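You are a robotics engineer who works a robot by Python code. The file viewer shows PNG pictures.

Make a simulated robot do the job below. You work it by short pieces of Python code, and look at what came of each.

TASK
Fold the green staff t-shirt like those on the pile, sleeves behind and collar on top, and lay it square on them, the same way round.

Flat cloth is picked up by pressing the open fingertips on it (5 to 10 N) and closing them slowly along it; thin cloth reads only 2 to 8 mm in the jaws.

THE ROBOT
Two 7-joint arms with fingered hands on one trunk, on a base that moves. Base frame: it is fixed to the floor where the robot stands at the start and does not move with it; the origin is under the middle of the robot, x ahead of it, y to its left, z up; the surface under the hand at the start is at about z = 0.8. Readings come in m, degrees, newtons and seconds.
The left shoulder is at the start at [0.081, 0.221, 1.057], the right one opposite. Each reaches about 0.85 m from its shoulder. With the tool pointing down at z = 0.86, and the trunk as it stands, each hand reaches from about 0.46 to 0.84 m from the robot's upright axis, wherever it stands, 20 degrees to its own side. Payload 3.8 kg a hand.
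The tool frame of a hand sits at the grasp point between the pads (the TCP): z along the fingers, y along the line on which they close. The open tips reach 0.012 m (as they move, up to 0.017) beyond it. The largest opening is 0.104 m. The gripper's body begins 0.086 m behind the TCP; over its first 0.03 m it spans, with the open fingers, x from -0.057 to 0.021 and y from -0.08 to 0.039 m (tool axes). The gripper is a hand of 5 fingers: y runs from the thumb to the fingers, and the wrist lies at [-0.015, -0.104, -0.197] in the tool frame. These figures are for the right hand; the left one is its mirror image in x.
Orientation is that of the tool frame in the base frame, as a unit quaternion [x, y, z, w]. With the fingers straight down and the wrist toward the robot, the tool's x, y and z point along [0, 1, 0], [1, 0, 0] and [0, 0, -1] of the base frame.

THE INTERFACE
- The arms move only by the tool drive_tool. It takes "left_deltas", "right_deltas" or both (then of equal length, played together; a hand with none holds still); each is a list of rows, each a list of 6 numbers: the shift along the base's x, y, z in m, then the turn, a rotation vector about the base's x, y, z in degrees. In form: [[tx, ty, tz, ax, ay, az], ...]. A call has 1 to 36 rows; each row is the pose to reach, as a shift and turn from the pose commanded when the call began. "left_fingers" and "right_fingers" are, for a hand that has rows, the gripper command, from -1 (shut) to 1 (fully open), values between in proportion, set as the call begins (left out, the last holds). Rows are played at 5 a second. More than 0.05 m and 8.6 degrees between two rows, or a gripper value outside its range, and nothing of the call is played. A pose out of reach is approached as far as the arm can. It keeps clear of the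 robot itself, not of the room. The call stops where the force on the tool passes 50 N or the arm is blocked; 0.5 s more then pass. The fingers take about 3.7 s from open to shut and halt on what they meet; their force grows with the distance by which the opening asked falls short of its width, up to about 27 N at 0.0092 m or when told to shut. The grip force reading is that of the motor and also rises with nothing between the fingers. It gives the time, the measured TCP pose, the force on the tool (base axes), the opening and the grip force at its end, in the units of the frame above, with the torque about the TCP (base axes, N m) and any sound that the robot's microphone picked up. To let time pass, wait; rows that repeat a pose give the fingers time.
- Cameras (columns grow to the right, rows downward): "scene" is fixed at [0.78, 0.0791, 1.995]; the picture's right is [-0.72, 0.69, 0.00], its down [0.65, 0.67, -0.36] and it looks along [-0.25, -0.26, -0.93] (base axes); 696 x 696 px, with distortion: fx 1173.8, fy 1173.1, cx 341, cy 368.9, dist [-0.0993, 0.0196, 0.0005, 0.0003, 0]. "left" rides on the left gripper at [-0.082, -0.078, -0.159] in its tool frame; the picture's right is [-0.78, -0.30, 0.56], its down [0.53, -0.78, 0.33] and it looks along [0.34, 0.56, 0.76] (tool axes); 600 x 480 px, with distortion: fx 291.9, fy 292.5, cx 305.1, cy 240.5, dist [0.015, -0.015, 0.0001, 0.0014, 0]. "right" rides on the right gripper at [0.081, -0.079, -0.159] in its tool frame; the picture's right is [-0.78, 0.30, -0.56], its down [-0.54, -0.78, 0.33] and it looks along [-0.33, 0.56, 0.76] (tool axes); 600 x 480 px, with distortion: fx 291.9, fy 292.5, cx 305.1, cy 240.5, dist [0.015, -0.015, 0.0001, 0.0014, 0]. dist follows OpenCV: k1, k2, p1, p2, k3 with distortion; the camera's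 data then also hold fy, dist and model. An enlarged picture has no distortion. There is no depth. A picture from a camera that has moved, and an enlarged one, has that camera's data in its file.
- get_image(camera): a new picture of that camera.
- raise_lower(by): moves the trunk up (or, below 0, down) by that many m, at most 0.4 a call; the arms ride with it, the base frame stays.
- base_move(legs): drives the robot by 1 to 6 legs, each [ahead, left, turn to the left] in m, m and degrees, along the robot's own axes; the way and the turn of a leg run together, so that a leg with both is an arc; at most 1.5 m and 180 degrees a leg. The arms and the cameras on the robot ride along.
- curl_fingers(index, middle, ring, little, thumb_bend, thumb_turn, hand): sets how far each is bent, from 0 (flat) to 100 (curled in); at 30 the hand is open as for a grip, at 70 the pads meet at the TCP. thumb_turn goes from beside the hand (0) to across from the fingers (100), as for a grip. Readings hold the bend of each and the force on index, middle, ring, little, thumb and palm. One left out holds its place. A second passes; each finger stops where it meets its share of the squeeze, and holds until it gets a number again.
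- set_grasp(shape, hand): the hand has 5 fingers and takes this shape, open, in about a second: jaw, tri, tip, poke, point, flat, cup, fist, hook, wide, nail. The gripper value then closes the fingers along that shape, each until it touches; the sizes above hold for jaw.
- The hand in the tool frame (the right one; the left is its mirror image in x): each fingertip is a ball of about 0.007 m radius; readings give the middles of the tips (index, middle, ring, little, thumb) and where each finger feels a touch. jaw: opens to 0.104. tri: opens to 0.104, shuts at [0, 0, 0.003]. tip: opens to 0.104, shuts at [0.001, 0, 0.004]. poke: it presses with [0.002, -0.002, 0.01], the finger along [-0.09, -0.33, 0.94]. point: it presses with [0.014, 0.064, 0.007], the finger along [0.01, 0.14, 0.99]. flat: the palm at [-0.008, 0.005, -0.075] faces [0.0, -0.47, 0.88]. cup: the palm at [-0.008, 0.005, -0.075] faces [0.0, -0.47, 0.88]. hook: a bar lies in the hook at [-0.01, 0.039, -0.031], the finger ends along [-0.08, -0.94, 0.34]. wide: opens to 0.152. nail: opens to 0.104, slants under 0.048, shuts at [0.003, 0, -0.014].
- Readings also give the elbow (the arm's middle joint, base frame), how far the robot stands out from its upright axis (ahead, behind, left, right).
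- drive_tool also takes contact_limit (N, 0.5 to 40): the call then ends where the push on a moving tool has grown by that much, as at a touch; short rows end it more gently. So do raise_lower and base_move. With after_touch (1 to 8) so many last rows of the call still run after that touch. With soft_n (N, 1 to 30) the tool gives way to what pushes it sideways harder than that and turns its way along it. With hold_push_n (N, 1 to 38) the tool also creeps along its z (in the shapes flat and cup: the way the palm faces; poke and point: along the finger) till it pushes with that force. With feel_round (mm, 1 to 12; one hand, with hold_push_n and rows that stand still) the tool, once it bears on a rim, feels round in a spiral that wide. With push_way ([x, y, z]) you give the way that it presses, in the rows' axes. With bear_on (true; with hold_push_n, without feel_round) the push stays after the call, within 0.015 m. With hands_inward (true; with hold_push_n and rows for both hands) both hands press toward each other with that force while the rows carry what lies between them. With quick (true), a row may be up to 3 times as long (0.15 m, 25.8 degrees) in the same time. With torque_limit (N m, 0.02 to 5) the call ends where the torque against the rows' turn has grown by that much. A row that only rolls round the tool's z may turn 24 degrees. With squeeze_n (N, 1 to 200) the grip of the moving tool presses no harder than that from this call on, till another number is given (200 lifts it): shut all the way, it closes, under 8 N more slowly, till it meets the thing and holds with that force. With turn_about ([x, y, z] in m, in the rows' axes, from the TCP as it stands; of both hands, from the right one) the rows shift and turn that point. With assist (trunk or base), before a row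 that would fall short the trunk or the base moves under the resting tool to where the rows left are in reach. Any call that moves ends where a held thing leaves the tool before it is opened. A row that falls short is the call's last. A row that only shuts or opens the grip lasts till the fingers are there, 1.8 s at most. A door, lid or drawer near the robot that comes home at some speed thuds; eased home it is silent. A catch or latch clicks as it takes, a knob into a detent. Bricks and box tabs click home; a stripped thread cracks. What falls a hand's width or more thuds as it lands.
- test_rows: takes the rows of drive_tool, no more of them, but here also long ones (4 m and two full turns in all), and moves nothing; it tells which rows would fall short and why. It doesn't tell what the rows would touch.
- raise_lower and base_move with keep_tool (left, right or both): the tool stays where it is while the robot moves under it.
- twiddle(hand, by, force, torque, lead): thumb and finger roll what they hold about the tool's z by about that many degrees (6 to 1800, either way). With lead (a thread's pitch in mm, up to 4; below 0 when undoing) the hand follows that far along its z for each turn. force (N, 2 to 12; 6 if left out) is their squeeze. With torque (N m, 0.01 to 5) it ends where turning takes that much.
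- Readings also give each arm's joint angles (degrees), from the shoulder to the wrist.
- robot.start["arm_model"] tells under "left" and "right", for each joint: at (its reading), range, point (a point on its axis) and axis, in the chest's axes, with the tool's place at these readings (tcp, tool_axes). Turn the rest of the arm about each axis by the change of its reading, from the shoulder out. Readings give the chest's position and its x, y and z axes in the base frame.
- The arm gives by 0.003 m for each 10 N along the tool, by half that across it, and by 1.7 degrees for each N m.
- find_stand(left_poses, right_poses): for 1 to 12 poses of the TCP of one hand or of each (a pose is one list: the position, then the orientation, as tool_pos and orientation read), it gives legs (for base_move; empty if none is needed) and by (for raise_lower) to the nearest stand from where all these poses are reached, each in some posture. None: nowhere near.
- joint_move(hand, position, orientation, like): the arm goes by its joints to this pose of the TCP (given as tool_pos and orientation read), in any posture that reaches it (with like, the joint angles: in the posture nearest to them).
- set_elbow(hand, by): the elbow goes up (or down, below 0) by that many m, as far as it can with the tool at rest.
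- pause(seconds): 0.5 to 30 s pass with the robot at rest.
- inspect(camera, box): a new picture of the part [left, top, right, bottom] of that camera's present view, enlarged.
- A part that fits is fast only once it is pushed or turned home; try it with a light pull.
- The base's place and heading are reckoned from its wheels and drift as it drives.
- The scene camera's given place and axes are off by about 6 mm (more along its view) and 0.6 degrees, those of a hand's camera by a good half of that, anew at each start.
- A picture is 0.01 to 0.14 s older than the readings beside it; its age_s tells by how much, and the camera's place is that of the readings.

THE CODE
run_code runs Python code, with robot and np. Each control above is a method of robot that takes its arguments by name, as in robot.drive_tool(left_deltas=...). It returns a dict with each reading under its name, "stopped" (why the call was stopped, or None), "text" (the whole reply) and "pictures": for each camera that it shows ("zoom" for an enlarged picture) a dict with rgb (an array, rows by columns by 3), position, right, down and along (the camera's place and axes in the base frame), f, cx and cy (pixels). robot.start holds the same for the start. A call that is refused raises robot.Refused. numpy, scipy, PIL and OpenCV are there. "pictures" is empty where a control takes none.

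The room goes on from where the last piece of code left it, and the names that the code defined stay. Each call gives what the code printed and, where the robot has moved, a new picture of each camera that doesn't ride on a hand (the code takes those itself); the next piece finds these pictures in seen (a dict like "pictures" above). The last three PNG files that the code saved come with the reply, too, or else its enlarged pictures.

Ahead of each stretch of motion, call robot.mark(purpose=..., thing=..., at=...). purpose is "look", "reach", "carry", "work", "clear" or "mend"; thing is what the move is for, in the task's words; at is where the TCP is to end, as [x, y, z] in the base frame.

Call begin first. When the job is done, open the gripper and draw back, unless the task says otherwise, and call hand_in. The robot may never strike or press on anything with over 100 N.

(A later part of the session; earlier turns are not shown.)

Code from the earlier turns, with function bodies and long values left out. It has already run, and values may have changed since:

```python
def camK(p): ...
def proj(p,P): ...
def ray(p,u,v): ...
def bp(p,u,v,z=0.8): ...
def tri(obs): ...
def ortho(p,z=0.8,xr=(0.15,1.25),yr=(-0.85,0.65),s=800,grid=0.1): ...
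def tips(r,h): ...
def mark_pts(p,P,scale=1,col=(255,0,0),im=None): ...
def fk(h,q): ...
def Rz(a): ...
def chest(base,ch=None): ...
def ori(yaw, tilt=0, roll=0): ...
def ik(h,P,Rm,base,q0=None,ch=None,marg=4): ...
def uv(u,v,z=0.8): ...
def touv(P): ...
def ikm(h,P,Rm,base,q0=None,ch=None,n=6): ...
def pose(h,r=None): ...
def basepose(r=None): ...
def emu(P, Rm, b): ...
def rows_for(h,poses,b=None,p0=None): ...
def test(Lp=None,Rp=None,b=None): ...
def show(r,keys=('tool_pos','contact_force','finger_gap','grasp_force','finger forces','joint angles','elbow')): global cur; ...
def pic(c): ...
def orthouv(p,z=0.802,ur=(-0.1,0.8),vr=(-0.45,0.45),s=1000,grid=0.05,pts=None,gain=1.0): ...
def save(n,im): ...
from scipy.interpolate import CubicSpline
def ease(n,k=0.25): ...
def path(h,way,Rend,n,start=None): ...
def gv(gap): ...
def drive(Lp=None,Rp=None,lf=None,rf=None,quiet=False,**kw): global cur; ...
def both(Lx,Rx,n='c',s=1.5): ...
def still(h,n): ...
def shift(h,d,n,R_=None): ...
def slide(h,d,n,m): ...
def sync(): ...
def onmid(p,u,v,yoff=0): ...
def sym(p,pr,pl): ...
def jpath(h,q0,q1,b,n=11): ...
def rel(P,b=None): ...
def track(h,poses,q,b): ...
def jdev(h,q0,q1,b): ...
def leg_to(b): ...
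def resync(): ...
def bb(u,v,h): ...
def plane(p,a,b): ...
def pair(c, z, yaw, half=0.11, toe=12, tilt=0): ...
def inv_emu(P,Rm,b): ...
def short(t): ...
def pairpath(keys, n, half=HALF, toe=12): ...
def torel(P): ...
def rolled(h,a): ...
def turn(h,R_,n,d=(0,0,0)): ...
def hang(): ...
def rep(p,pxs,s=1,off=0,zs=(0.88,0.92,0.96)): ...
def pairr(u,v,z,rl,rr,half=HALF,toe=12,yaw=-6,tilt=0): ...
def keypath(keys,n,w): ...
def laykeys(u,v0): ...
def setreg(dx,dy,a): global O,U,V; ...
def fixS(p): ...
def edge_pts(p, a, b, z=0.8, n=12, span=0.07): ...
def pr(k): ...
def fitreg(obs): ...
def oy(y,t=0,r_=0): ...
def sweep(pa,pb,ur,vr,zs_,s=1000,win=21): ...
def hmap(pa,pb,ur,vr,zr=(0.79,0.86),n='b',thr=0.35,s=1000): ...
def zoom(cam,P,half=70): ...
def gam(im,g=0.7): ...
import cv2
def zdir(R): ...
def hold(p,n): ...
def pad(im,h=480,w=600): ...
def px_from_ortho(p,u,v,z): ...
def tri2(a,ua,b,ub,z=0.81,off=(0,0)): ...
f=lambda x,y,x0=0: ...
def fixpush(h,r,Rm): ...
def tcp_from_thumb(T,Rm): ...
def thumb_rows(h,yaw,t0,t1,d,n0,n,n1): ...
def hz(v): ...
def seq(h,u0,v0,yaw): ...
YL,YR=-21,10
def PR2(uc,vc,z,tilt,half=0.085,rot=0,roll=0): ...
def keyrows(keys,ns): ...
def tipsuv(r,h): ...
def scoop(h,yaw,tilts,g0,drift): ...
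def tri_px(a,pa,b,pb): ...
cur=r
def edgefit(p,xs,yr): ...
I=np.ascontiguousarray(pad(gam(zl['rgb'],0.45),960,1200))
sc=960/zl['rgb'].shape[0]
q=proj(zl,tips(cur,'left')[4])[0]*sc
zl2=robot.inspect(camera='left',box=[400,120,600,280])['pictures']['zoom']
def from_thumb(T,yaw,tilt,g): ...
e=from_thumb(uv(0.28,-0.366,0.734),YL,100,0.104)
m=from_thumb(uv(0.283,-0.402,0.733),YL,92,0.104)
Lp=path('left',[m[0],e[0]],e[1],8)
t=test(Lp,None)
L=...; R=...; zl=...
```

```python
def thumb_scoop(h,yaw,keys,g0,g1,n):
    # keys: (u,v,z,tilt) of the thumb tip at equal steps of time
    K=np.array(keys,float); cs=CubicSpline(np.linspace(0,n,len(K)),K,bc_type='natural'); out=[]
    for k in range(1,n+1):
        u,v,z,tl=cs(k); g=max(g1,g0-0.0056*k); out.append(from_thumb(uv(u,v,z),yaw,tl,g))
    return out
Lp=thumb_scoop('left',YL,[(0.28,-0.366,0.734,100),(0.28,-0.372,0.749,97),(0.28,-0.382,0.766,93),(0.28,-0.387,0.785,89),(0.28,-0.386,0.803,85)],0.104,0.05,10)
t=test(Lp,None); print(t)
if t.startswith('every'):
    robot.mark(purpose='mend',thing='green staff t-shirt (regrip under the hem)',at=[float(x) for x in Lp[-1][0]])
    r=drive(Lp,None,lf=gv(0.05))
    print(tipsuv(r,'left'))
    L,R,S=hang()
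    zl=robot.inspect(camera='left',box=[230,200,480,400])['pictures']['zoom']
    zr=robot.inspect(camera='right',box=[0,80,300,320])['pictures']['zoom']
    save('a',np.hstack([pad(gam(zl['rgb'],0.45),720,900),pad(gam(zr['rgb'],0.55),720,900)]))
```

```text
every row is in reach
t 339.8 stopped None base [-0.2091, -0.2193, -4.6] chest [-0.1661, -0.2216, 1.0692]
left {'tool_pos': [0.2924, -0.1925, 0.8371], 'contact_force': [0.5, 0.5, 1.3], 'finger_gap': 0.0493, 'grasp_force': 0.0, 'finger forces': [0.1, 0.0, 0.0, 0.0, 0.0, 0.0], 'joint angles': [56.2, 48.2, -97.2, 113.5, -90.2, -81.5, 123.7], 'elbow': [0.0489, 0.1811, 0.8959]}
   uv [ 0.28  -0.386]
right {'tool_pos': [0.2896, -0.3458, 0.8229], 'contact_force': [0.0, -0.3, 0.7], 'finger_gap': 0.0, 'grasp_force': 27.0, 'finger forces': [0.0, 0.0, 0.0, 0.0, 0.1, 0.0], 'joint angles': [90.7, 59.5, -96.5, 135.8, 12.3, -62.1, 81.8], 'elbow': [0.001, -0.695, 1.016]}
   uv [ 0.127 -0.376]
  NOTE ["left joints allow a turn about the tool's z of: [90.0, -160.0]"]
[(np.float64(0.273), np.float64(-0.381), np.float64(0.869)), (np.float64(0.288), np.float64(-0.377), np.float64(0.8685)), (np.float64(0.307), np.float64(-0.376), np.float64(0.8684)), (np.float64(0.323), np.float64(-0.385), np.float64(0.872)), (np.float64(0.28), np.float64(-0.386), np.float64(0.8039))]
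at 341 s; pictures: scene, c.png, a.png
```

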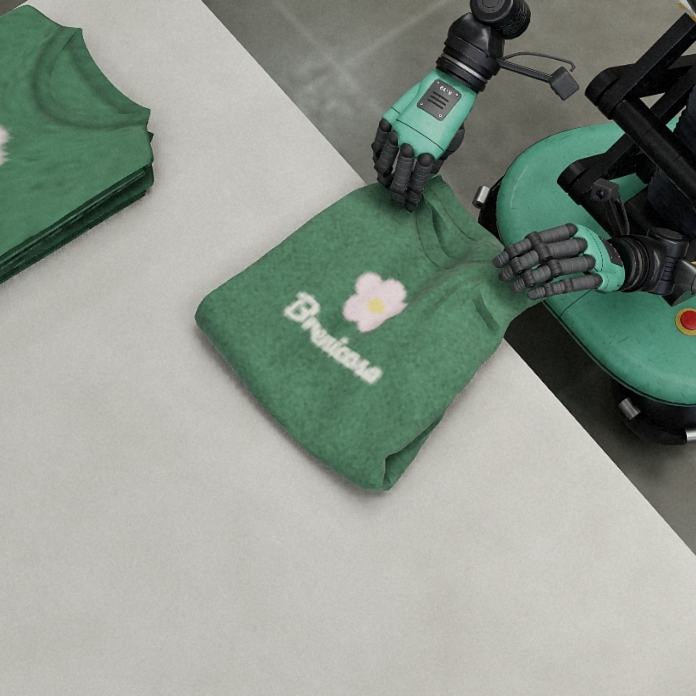

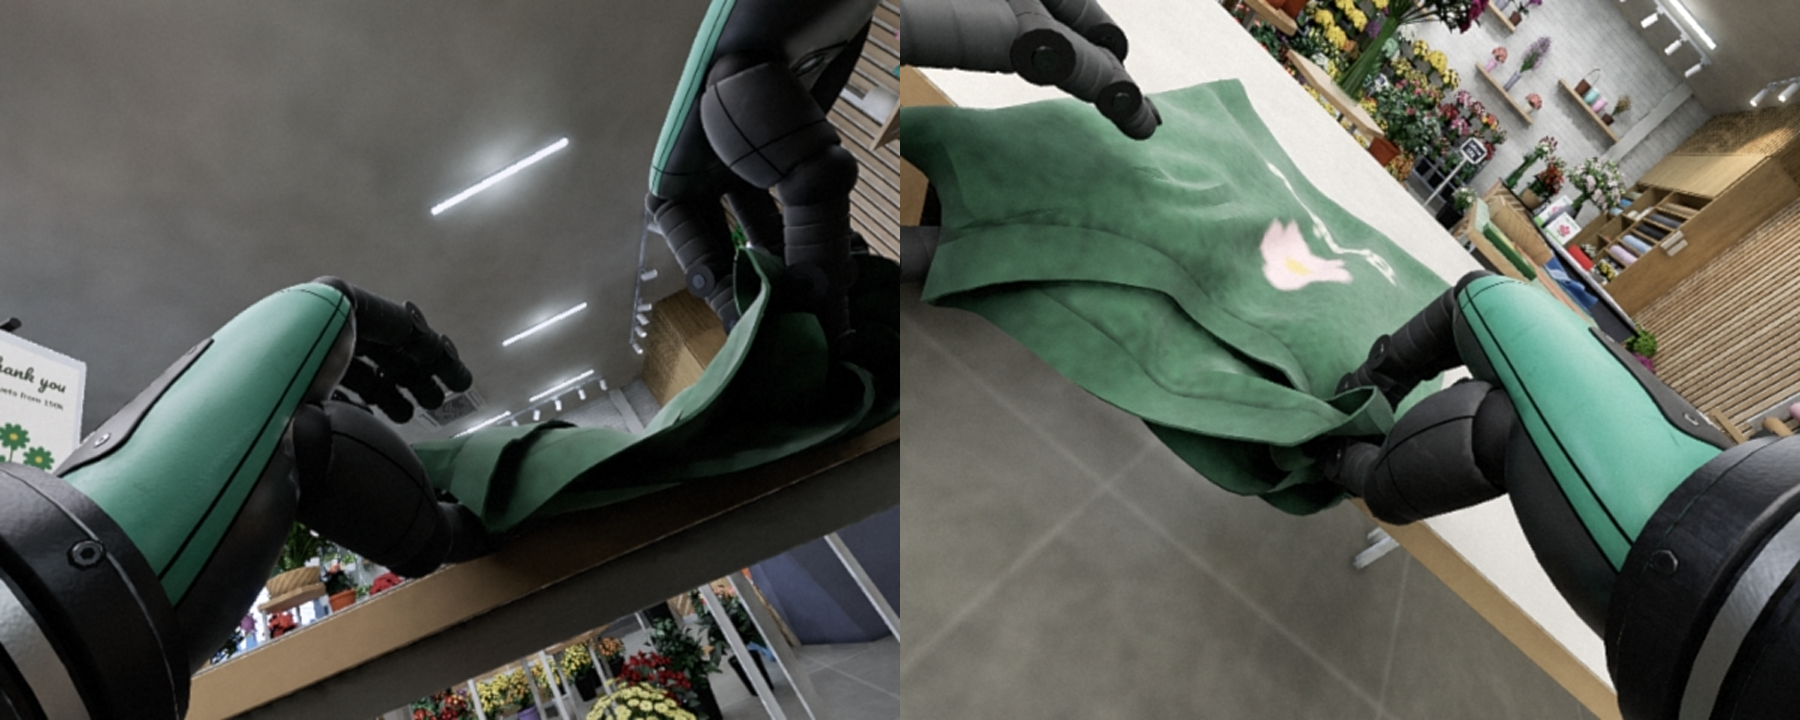

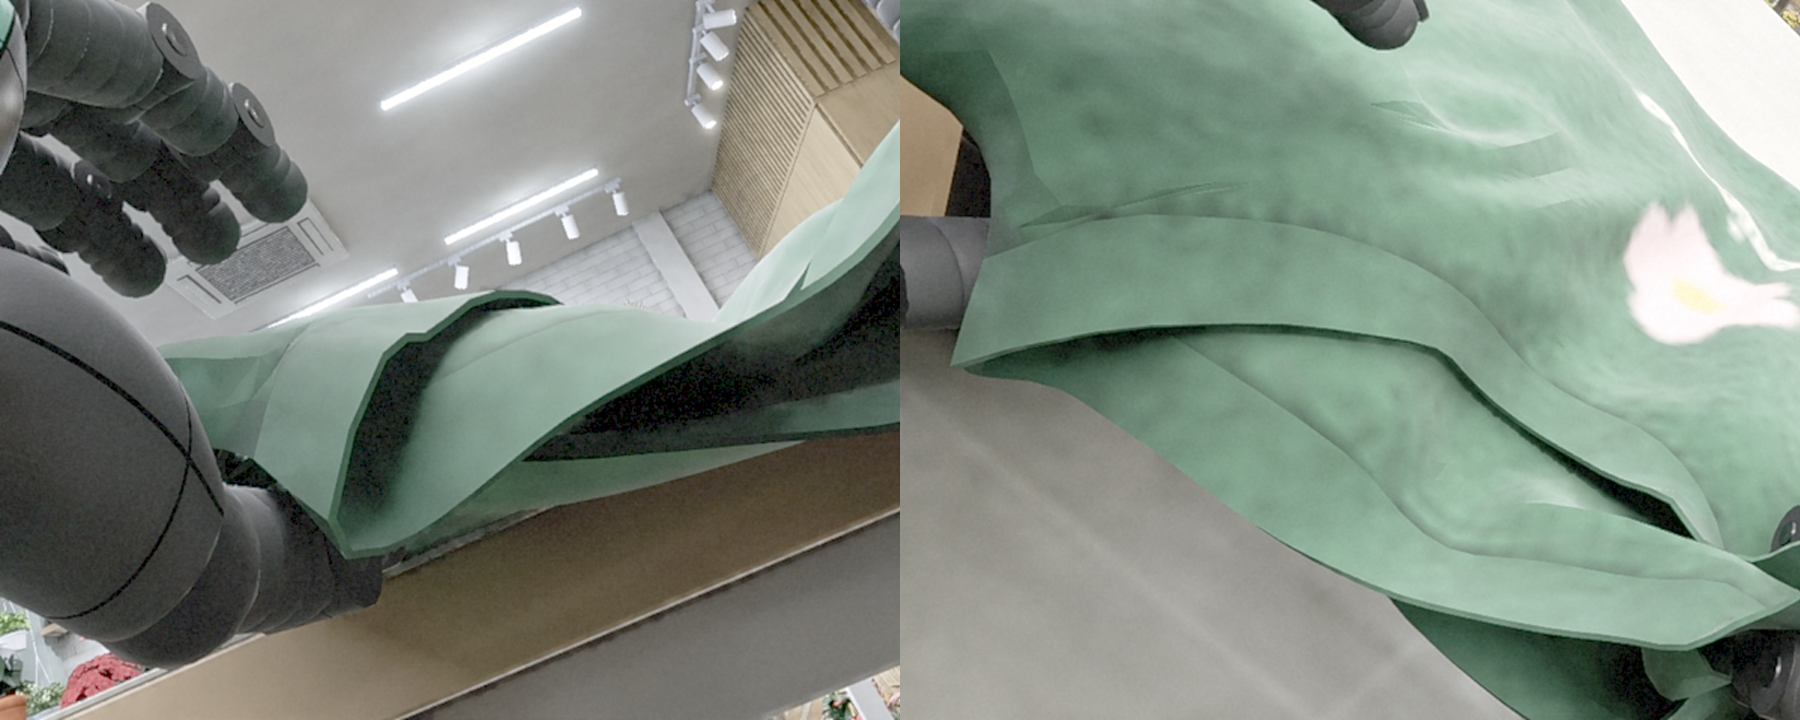

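```python
ks=[(-0.384,0.811,84),(-0.379,0.817,82),(-0.373,0.820,79),(-0.368,0.822,76),(-0.366,0.823,73),(-0.365,0.823,70),(-0.365,0.823,68),(-0.365,0.823,66),(-0.365,0.823,65),(-0.365,0.823,65),(-0.365,0.823,65)]
Lp=[from_thumb(uv(0.28,v,z),YL,tl,max(0.004,0.05-0.0056*(k+1))) for k,(v,z,tl) in enumerate(ks)]
t=test(Lp,None); print(t)
if t.startswith('every'):
    r=drive(Lp,None,lf=-1.0)
    print(tipsuv(r,'left'))
    L,R,S=hang()
    zl=robot.inspect(camera='left',box=[230,200,480,400])['pictures']['zoom']
    zr=robot.inspect(camera='right',box=[0,80,300,320])['pictures']['zoom']
    save('a',np.hstack([pad(gam(zl['rgb'],0.45),720,900),pad(gam(zr['rgb'],0.55),720,900)]))
```

```text
every row is in reach
t 344.8 stopped None base [-0.2091, -0.2193, -4.6] chest [-0.166, -0.2215, 1.0689]
left {'tool_pos': [0.3145, -0.1947, 0.8342], 'contact_force': [-0.2, 0.6, 1.0], 'finger_gap': 0.0, 'grasp_force': 27.3, 'finger forces': [0.0, 0.0, 0.0, 0.0, 0.1, 0.1], 'joint angles': [61.1, 54.2, -93.3, 125.6, -63.8, -68.0, 111.3], 'elbow': [0.0501, 0.202, 0.9251]}
   uv [ 0.28  -0.364]
right {'tool_pos': [0.2896, -0.3458, 0.823], 'contact_force': [-0.1, -0.2, 0.9], 'finger_gap': 0.0, 'grasp_force': 26.8, 'finger forces': [0.1, 0.1, 0.1, 0.0, 0.0, 0.0], 'joint angles': [90.8, 59.5, -96.4, 135.9, 12.3, -62.1, 81.8], 'elbow': [0.001, -0.695, 1.016]}
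   uv [ 0.127 -0.376]
  NOTE ["left joints allow a turn about the tool's z of: [110.0, -170.0]"]
[(np.float64(0.272), np.float64(-0.359), np.float64(0.8367)), (np.float64(0.287), np.float64(-0.357), np.float64(0.8358)), (np.float64(0.307), np.float64(-0.356), np.float64(0.8348)), (np.float64(0.325), np.float64(-0.363), np.float64(0.8411)), (np.float64(0.279), np.float64(-0.367), np.float64(0.8191))]
at 345 s; pictures: scene, c.png, a.png
```

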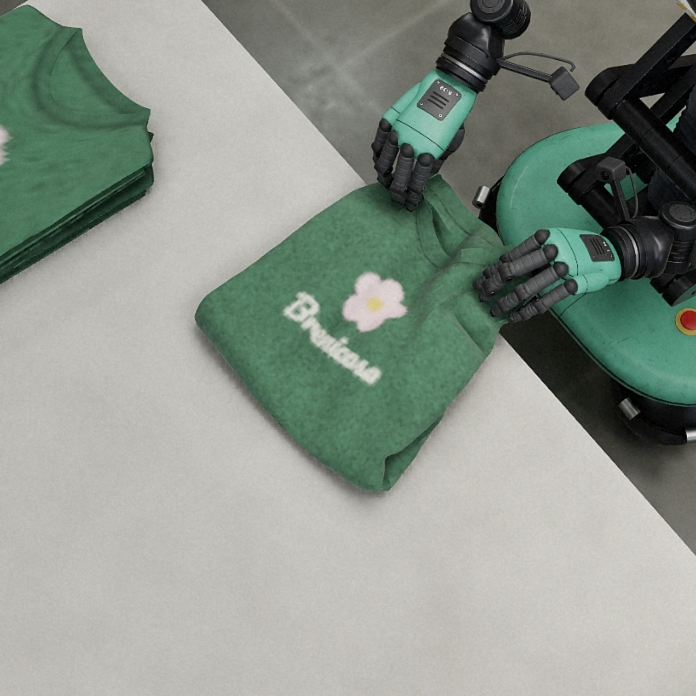

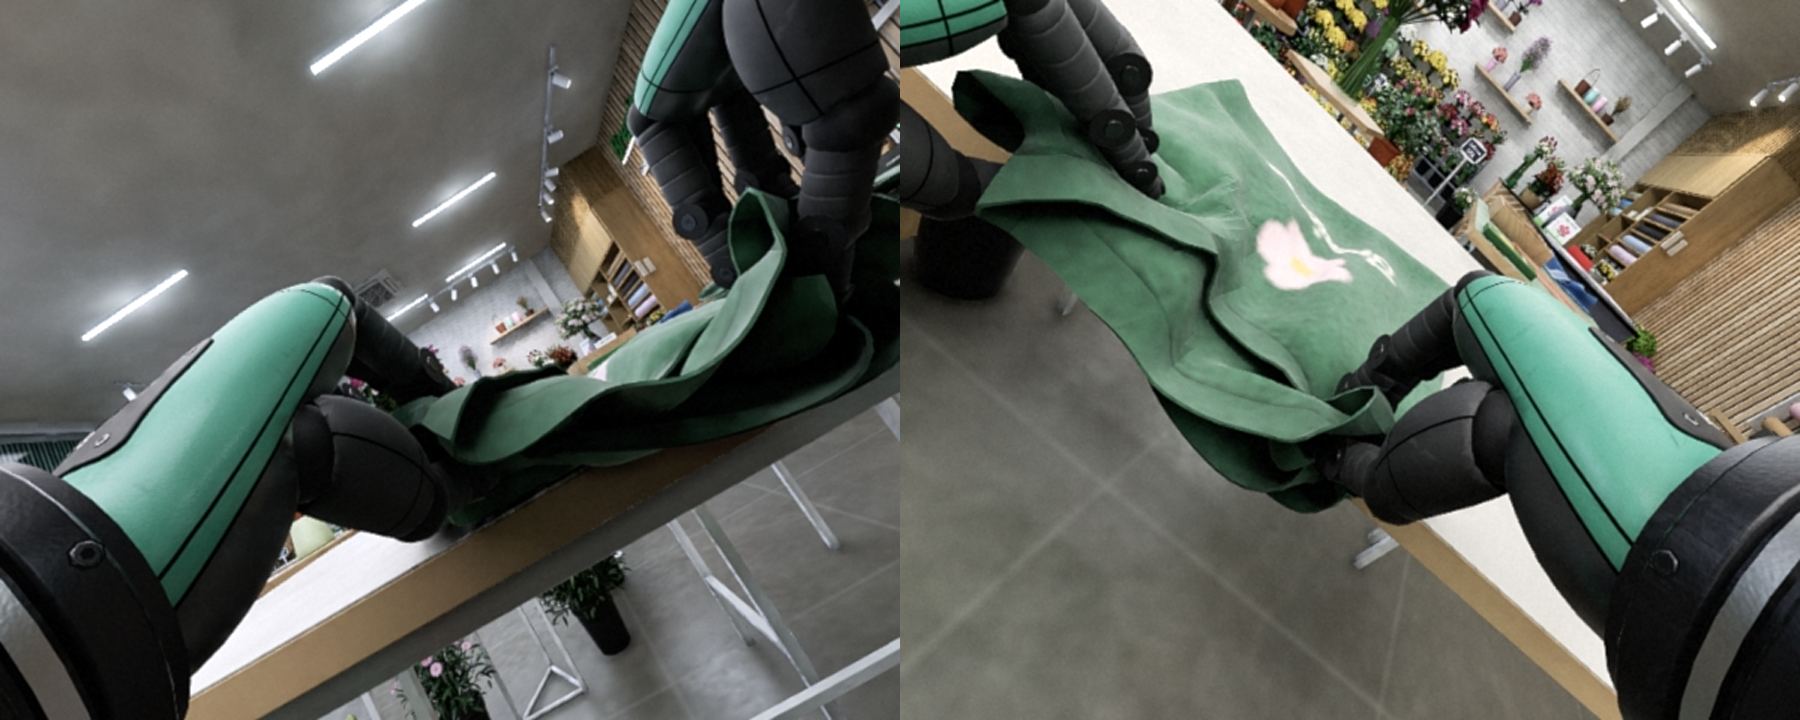

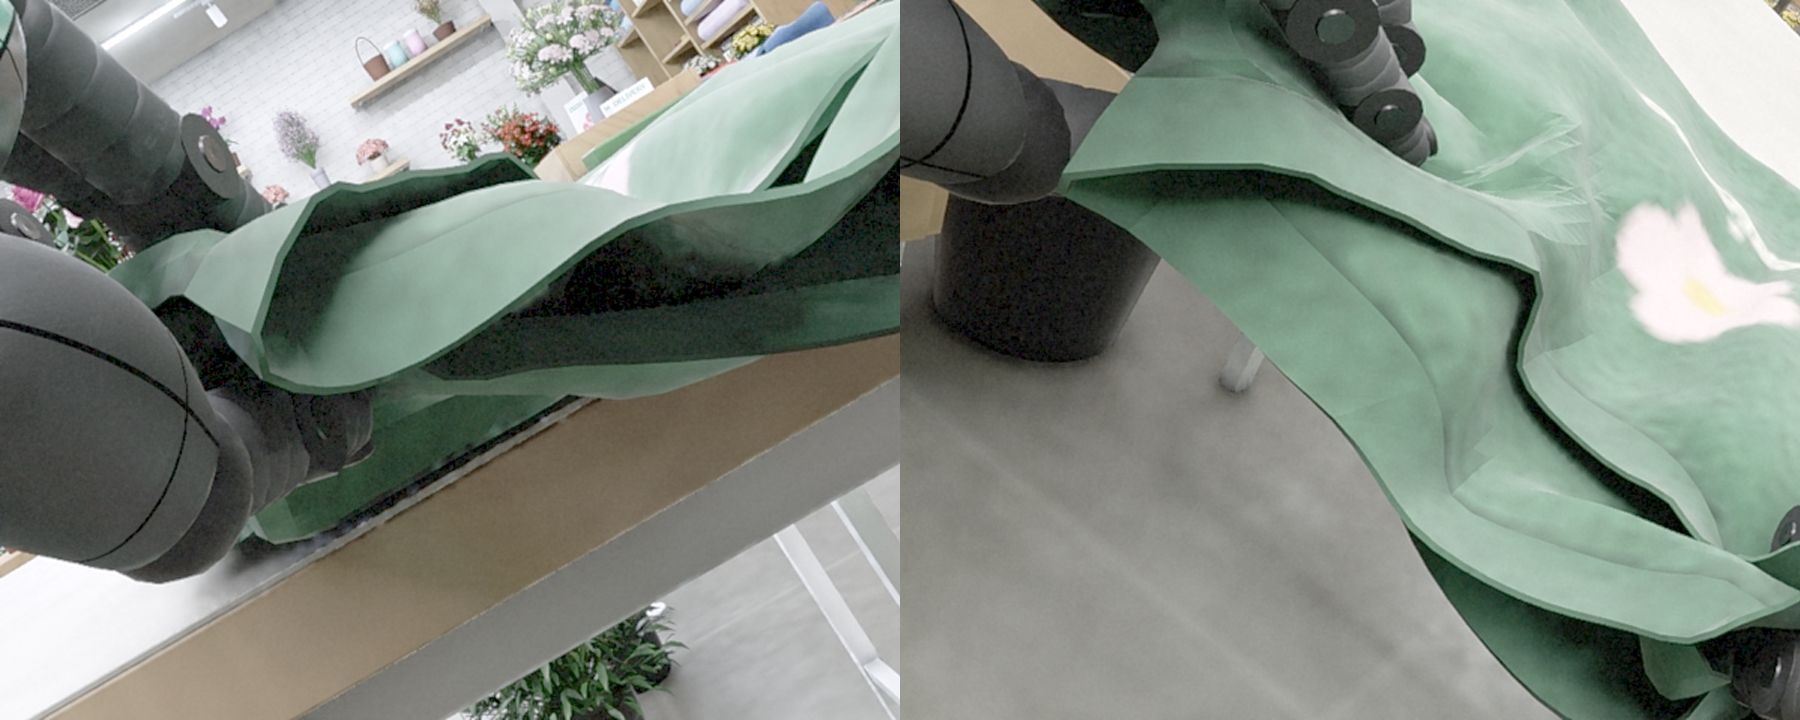

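```python
zl=robot.inspect(camera='left',box=[425,130,600,300])['pictures']['zoom']
zr=robot.inspect(camera='right',box=[150,220,350,380])['pictures']['zoom']
save('a',np.hstack([pad(gam(zl['rgb'],0.42),720,900),pad(gam(zr['rgb'],0.45),720,900)]))
zl=robot.inspect(camera='left',box=[260,270,370,370])['pictures']['zoom']
Z=zoom('scene',uv(0.22,-0.27,0.82),190)
save('b',np.hstack([pad(gam(zl['rgb'],0.35),720,900),pad(gam(orthouv(Z,0.82,(0.0,0.45),(-0.46,-0.05),1750,0.05),0.8),720,900)]))
```

```text
at 345 s; pictures: a.png, b.png
```

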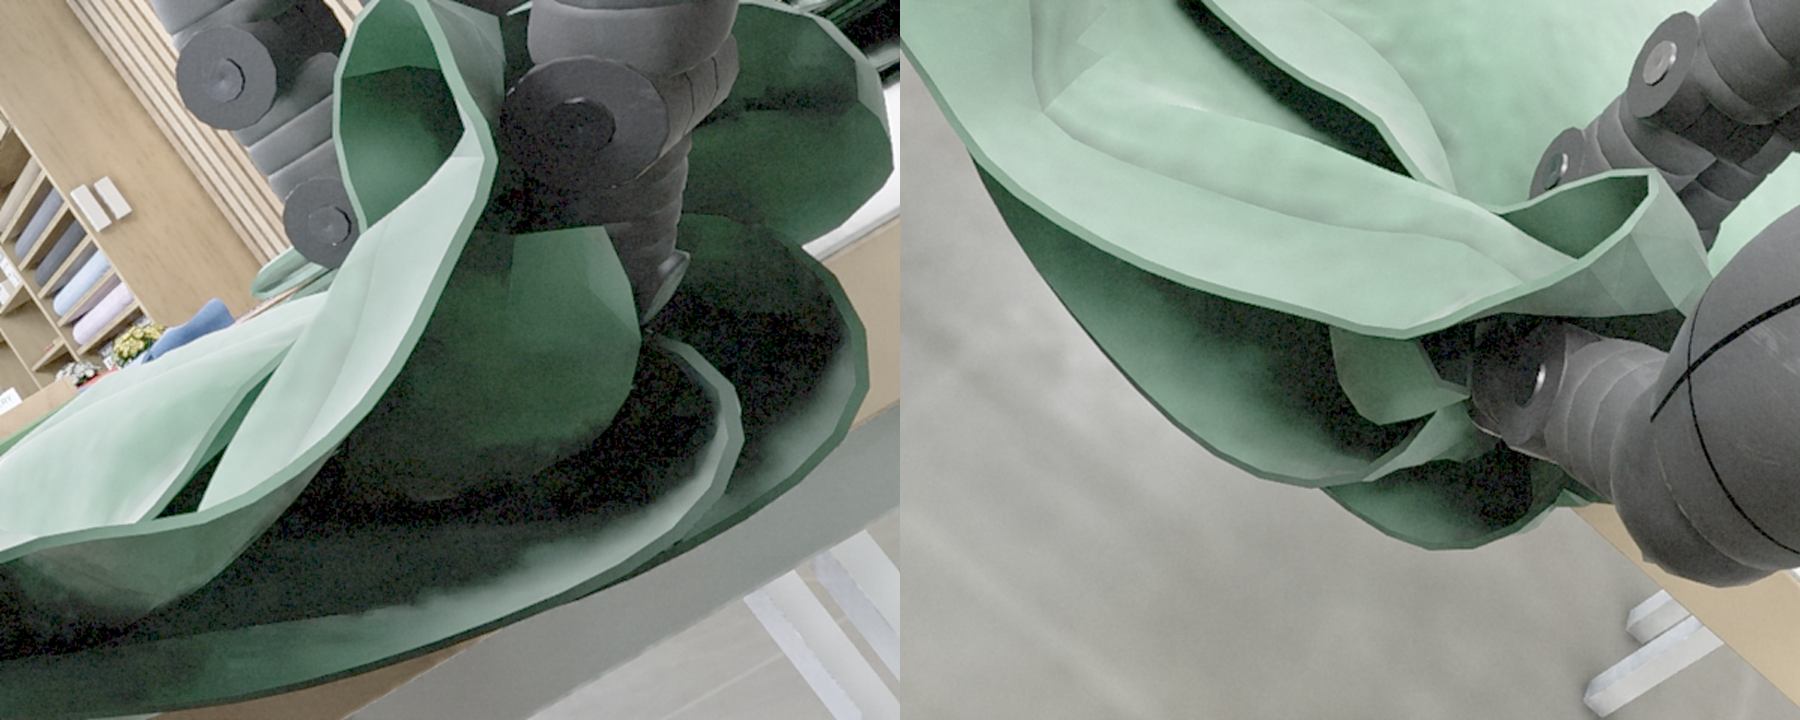

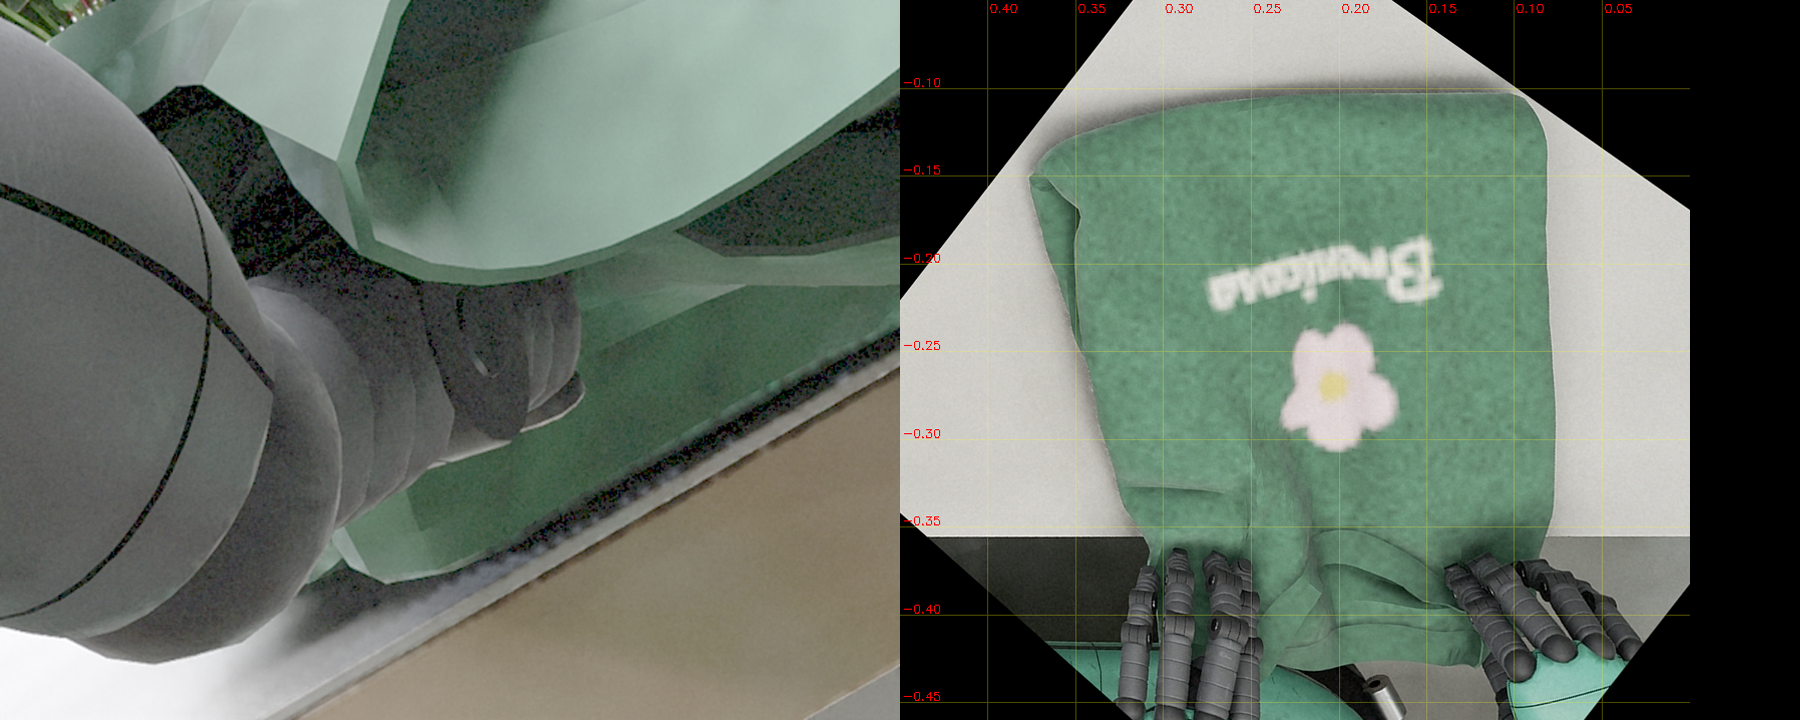

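```python
e=from_thumb(uv(0.122,-0.415,0.735),YR,92,0.104)
Rp=path('right',[uv(0.126,-0.400,0.824),uv(0.123,-0.420,0.812),e[0]],e[1],18)
t=test(None,Rp); print(t, touv(e[0]), e[0][2])
if t.startswith('every'):
    robot.mark(purpose='mend',thing='green staff t-shirt (regrip under the hem)',at=[float(x) for x in Rp[-1][0]])
    r=drive(None,Rp,rf=1.0)
    print(tipsuv(r,'right'))
    L,R,S=hang()
    zl=robot.inspect(camera='left',box=[375,150,600,330])['pictures']['zoom']
    zr=robot.inspect(camera='right',box=[120,220,370,420])['pictures']['zoom']
    save('a',np.hstack([pad(gam(zl['rgb'],0.45),720,900),pad(gam(zr['rgb'],0.45),720,900)]))
```

```text
every row is in reach [ 0.121 -0.42 ] 0.7948587511310382
t 349.2 stopped None base [-0.2091, -0.2193, -4.6] chest [-0.1658, -0.2215, 1.0688]
left {'tool_pos': [0.3147, -0.1947, 0.8342], 'contact_force': [0.0, 0.6, 0.9], 'finger_gap': 0.0, 'grasp_force': 27.2, 'finger forces': [0.0, 0.0, 0.0, 0.1, 0.0, 0.1], 'joint angles': [61.2, 54.2, -93.3, 125.6, -63.7, -68.0, 111.2], 'elbow': [0.0501, 0.202, 0.9251]}
   uv [ 0.28  -0.364]
right {'tool_pos': [0.2445, -0.3478, 0.7967], 'contact_force': [0.7, -0.5, -0.2], 'finger_gap': 0.1014, 'grasp_force': 0.0, 'finger forces': [0.0, 0.1, 0.0, 0.1, 0.0, 0.1], 'joint angles': [59.7, 45.4, -110.9, 104.3, -97.1, -96.9, 130.3], 'elbow': [-0.01, -0.6459, 0.8938]}
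   uv [ 0.121 -0.421]
  NOTE ["right joints allow a turn about the tool's z of: [70.0, -110.0]"]
[(np.float64(0.127), np.float64(-0.422), np.float64(0.8562)), (np.float64(0.112), np.float64(-0.416), np.float64(0.8547)), (np.float64(0.095), np.float64(-0.415), np.float64(0.8558)), (np.float64(0.076), np.float64(-0.427), np.float64(0.8507)), (np.float64(0.123), np.float64(-0.417), np.float64(0.7368))]
at 349 s; pictures: scene, c.png, a.png
```

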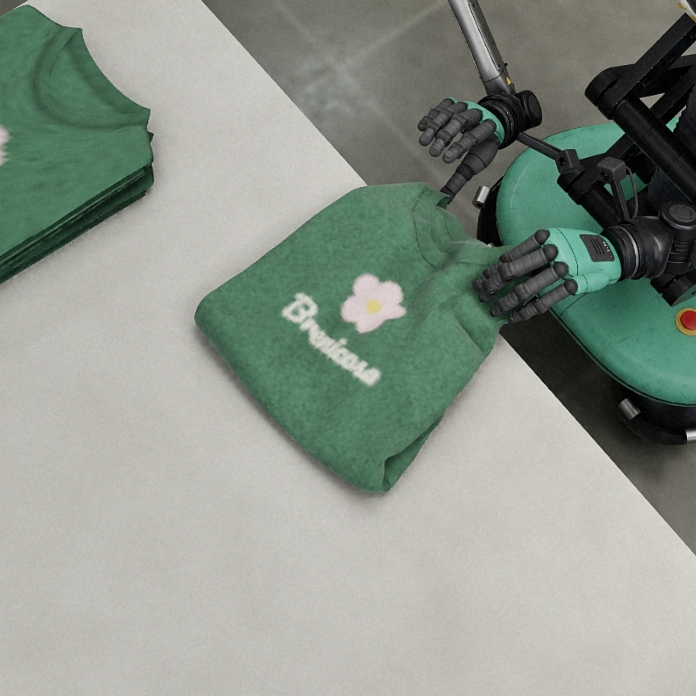

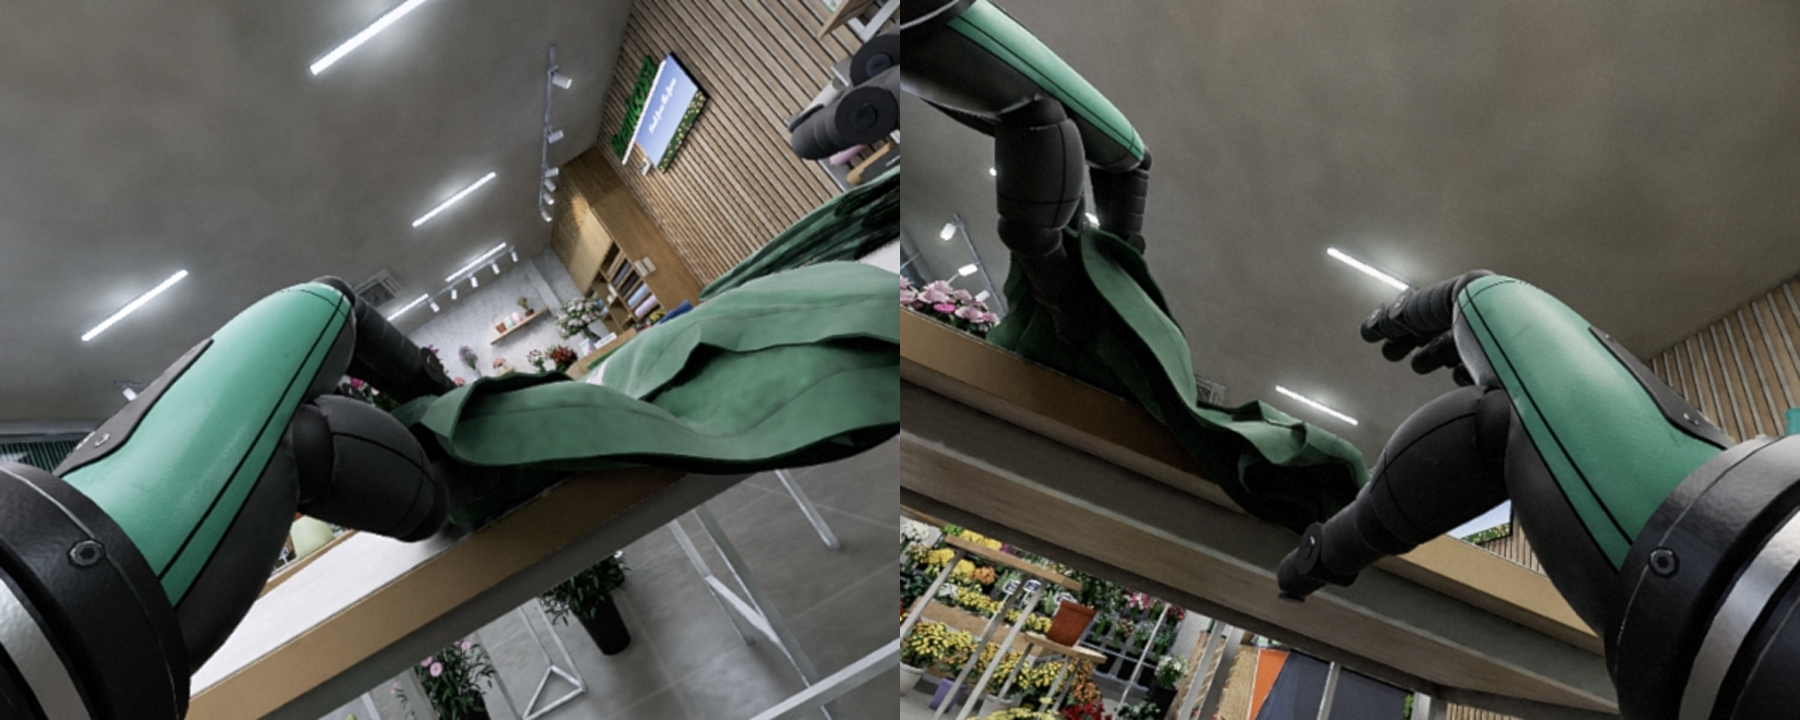

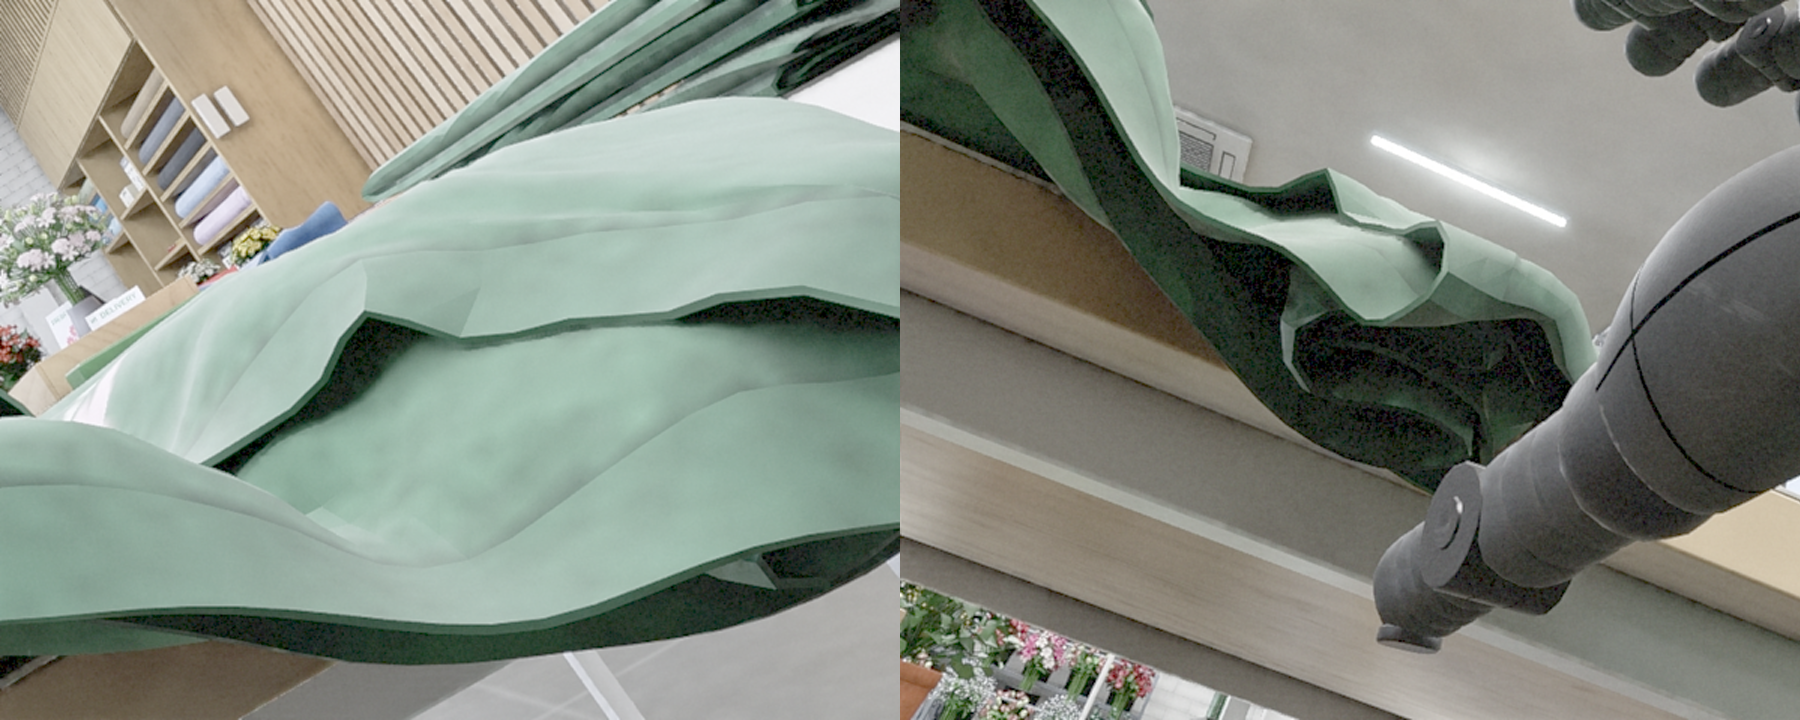

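```python
zr=robot.inspect(camera='right',box=[170,240,345,380])['pictures']['zoom']
I=np.ascontiguousarray(pad(gam(zr['rgb'],0.4),800,1000)); sc=800/zr['rgb'].shape[0]
for u in np.arange(0.06,0.22,0.02):
    for z,c in ((0.755,(255,0,0)),(0.775,(255,255,0))):
        q=proj(zr,uv(u,-0.381,z))[0]*sc; cv2.circle(I,(int(q[0]),int(q[1])),3,c,-1); cv2.putText(I,f'{u:.2f}',(int(q[0])+3,int(q[1])),0,0.4,c,1)
    for z in (0.775,0.8):
        q=proj(zr,uv(u,-0.36,z))[0]*sc; cv2.circle(I,(int(q[0]),int(q[1])),2,(0,255,255),-1)
Z=zoom('scene',uv(0.15,-0.36,0.8),90)
save('a',np.hstack([I,pad(gam(orthouv(Z,0.79,(0.02,0.28),(-0.47,-0.25),3600,0.02),0.7),800,940)]))
zr2=robot.inspect(camera='right',box=[30,120,205,290])['pictures']['zoom']
save('b',pad(gam(zr2['rgb'],0.38),800,1000))
```

```text
at 349 s; pictures: a.png, b.png
```

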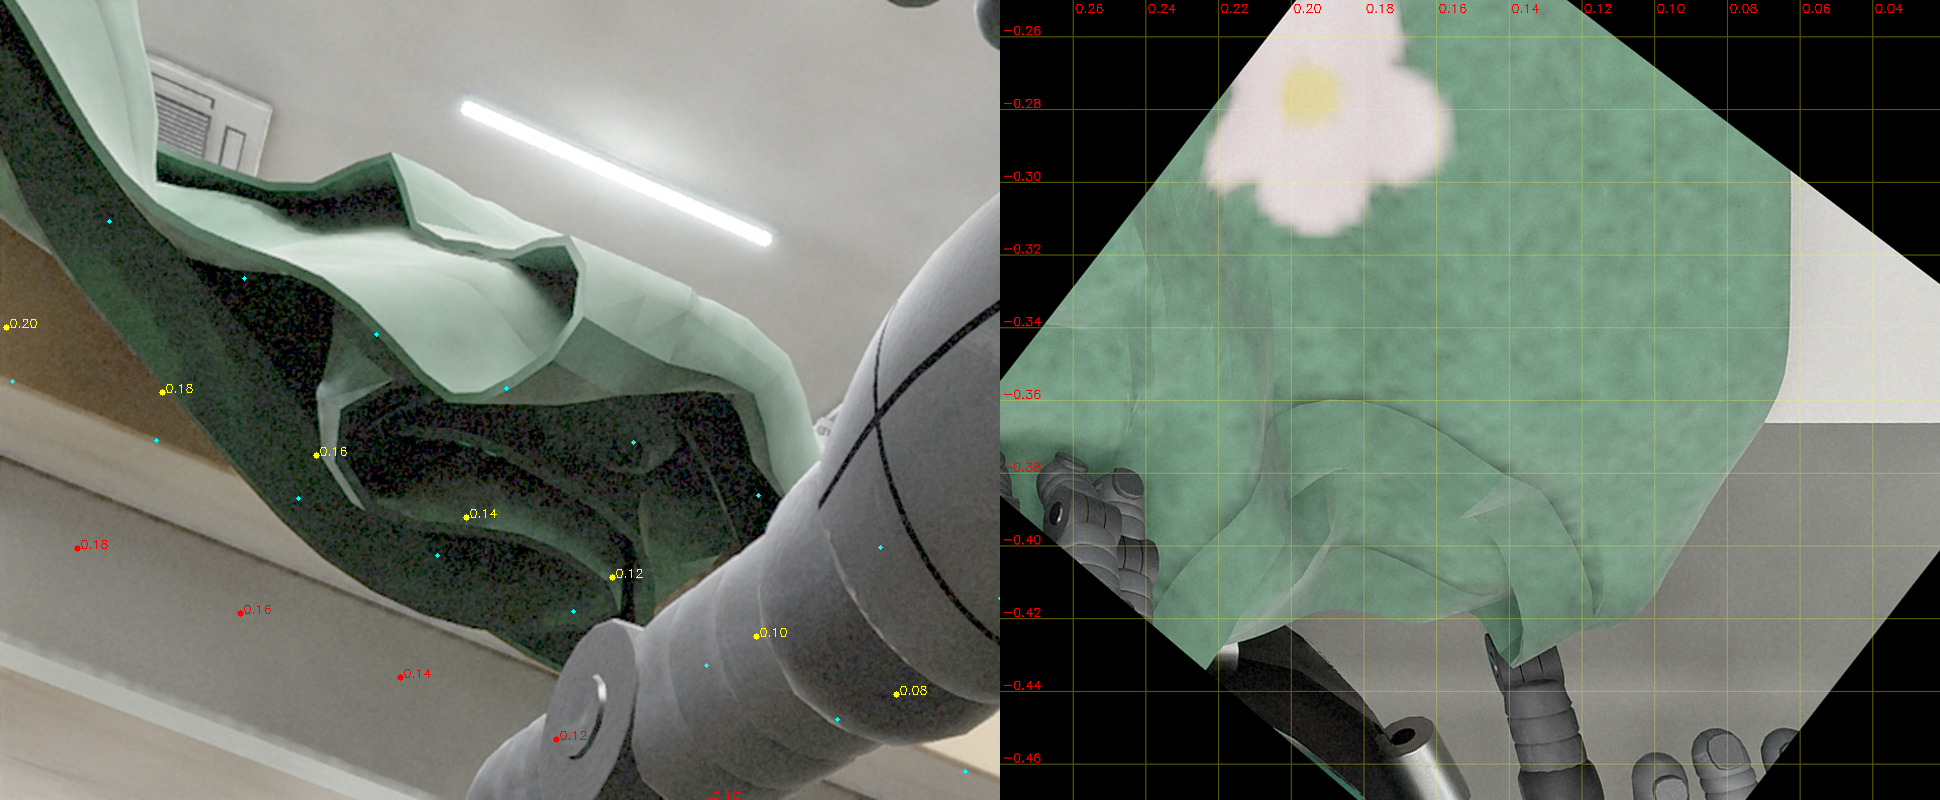

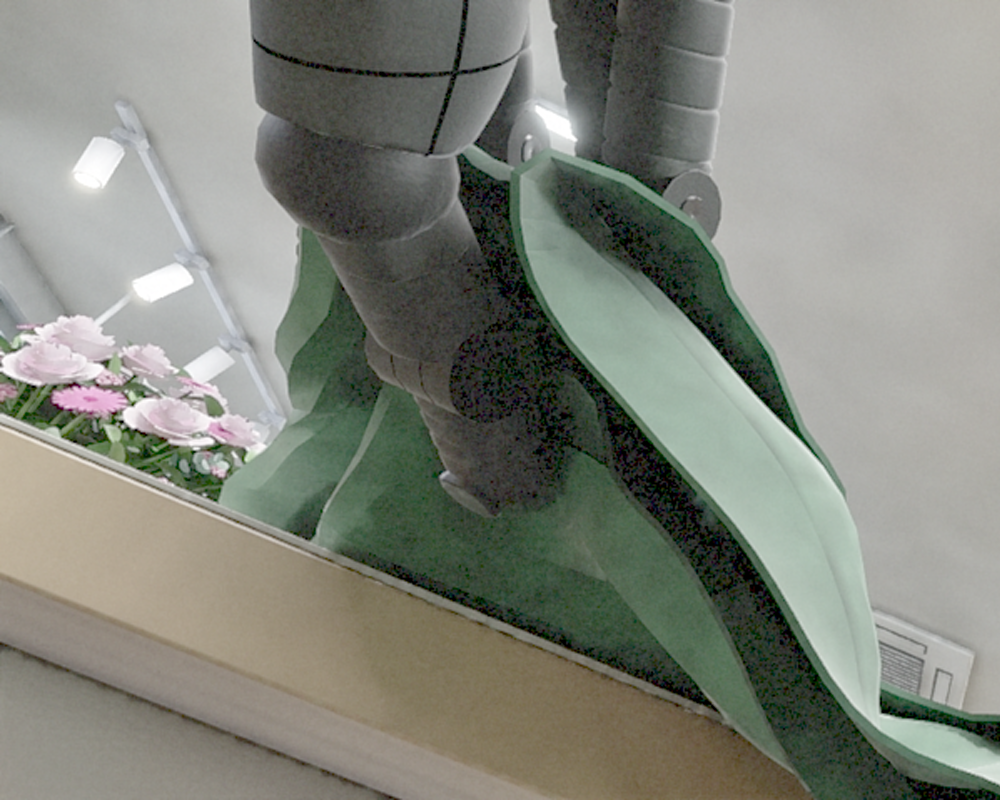

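```python
def avgzoom(cam,box,n=6):
    zs=[robot.inspect(camera=cam,box=box)['pictures']['zoom'] for _ in range(n)]
    z=dict(zs[0]); z['rgb']=np.mean([q['rgb'].astype(float) for q in zs],0); return z
def show_av(z,g=0.4,gain=1.0,h=800,w=1000):
    im=(255*np.clip(z['rgb']*gain/255.,0,1)**g).astype(np.uint8); return np.ascontiguousarray(pad(im,h,w)), h/z['rgb'].shape[0]
za=avgzoom('left',[280,275,405,375]); zb=avgzoom('right',[70,170,195,270])
A_,sa=show_av(za,0.5,3.0); B_,sb=show_av(zb,0.5,3.0)
P,Rm=pose('left'); T=tips(cur,'left')[4]
for z,I,s in((za,A_,sa),(zb,B_,sb)):
    for k in range(0,4):
        q=proj(z,T-Rm@np.array([0,0.35,0.93])*0.01*k)[0]*s; cv2.circle(I,(int(q[0]),int(q[1])),3,(255,0,255),-1)
save('a',np.hstack([A_,B_]))
```

```text
at 349 s; pictures: a.png
```

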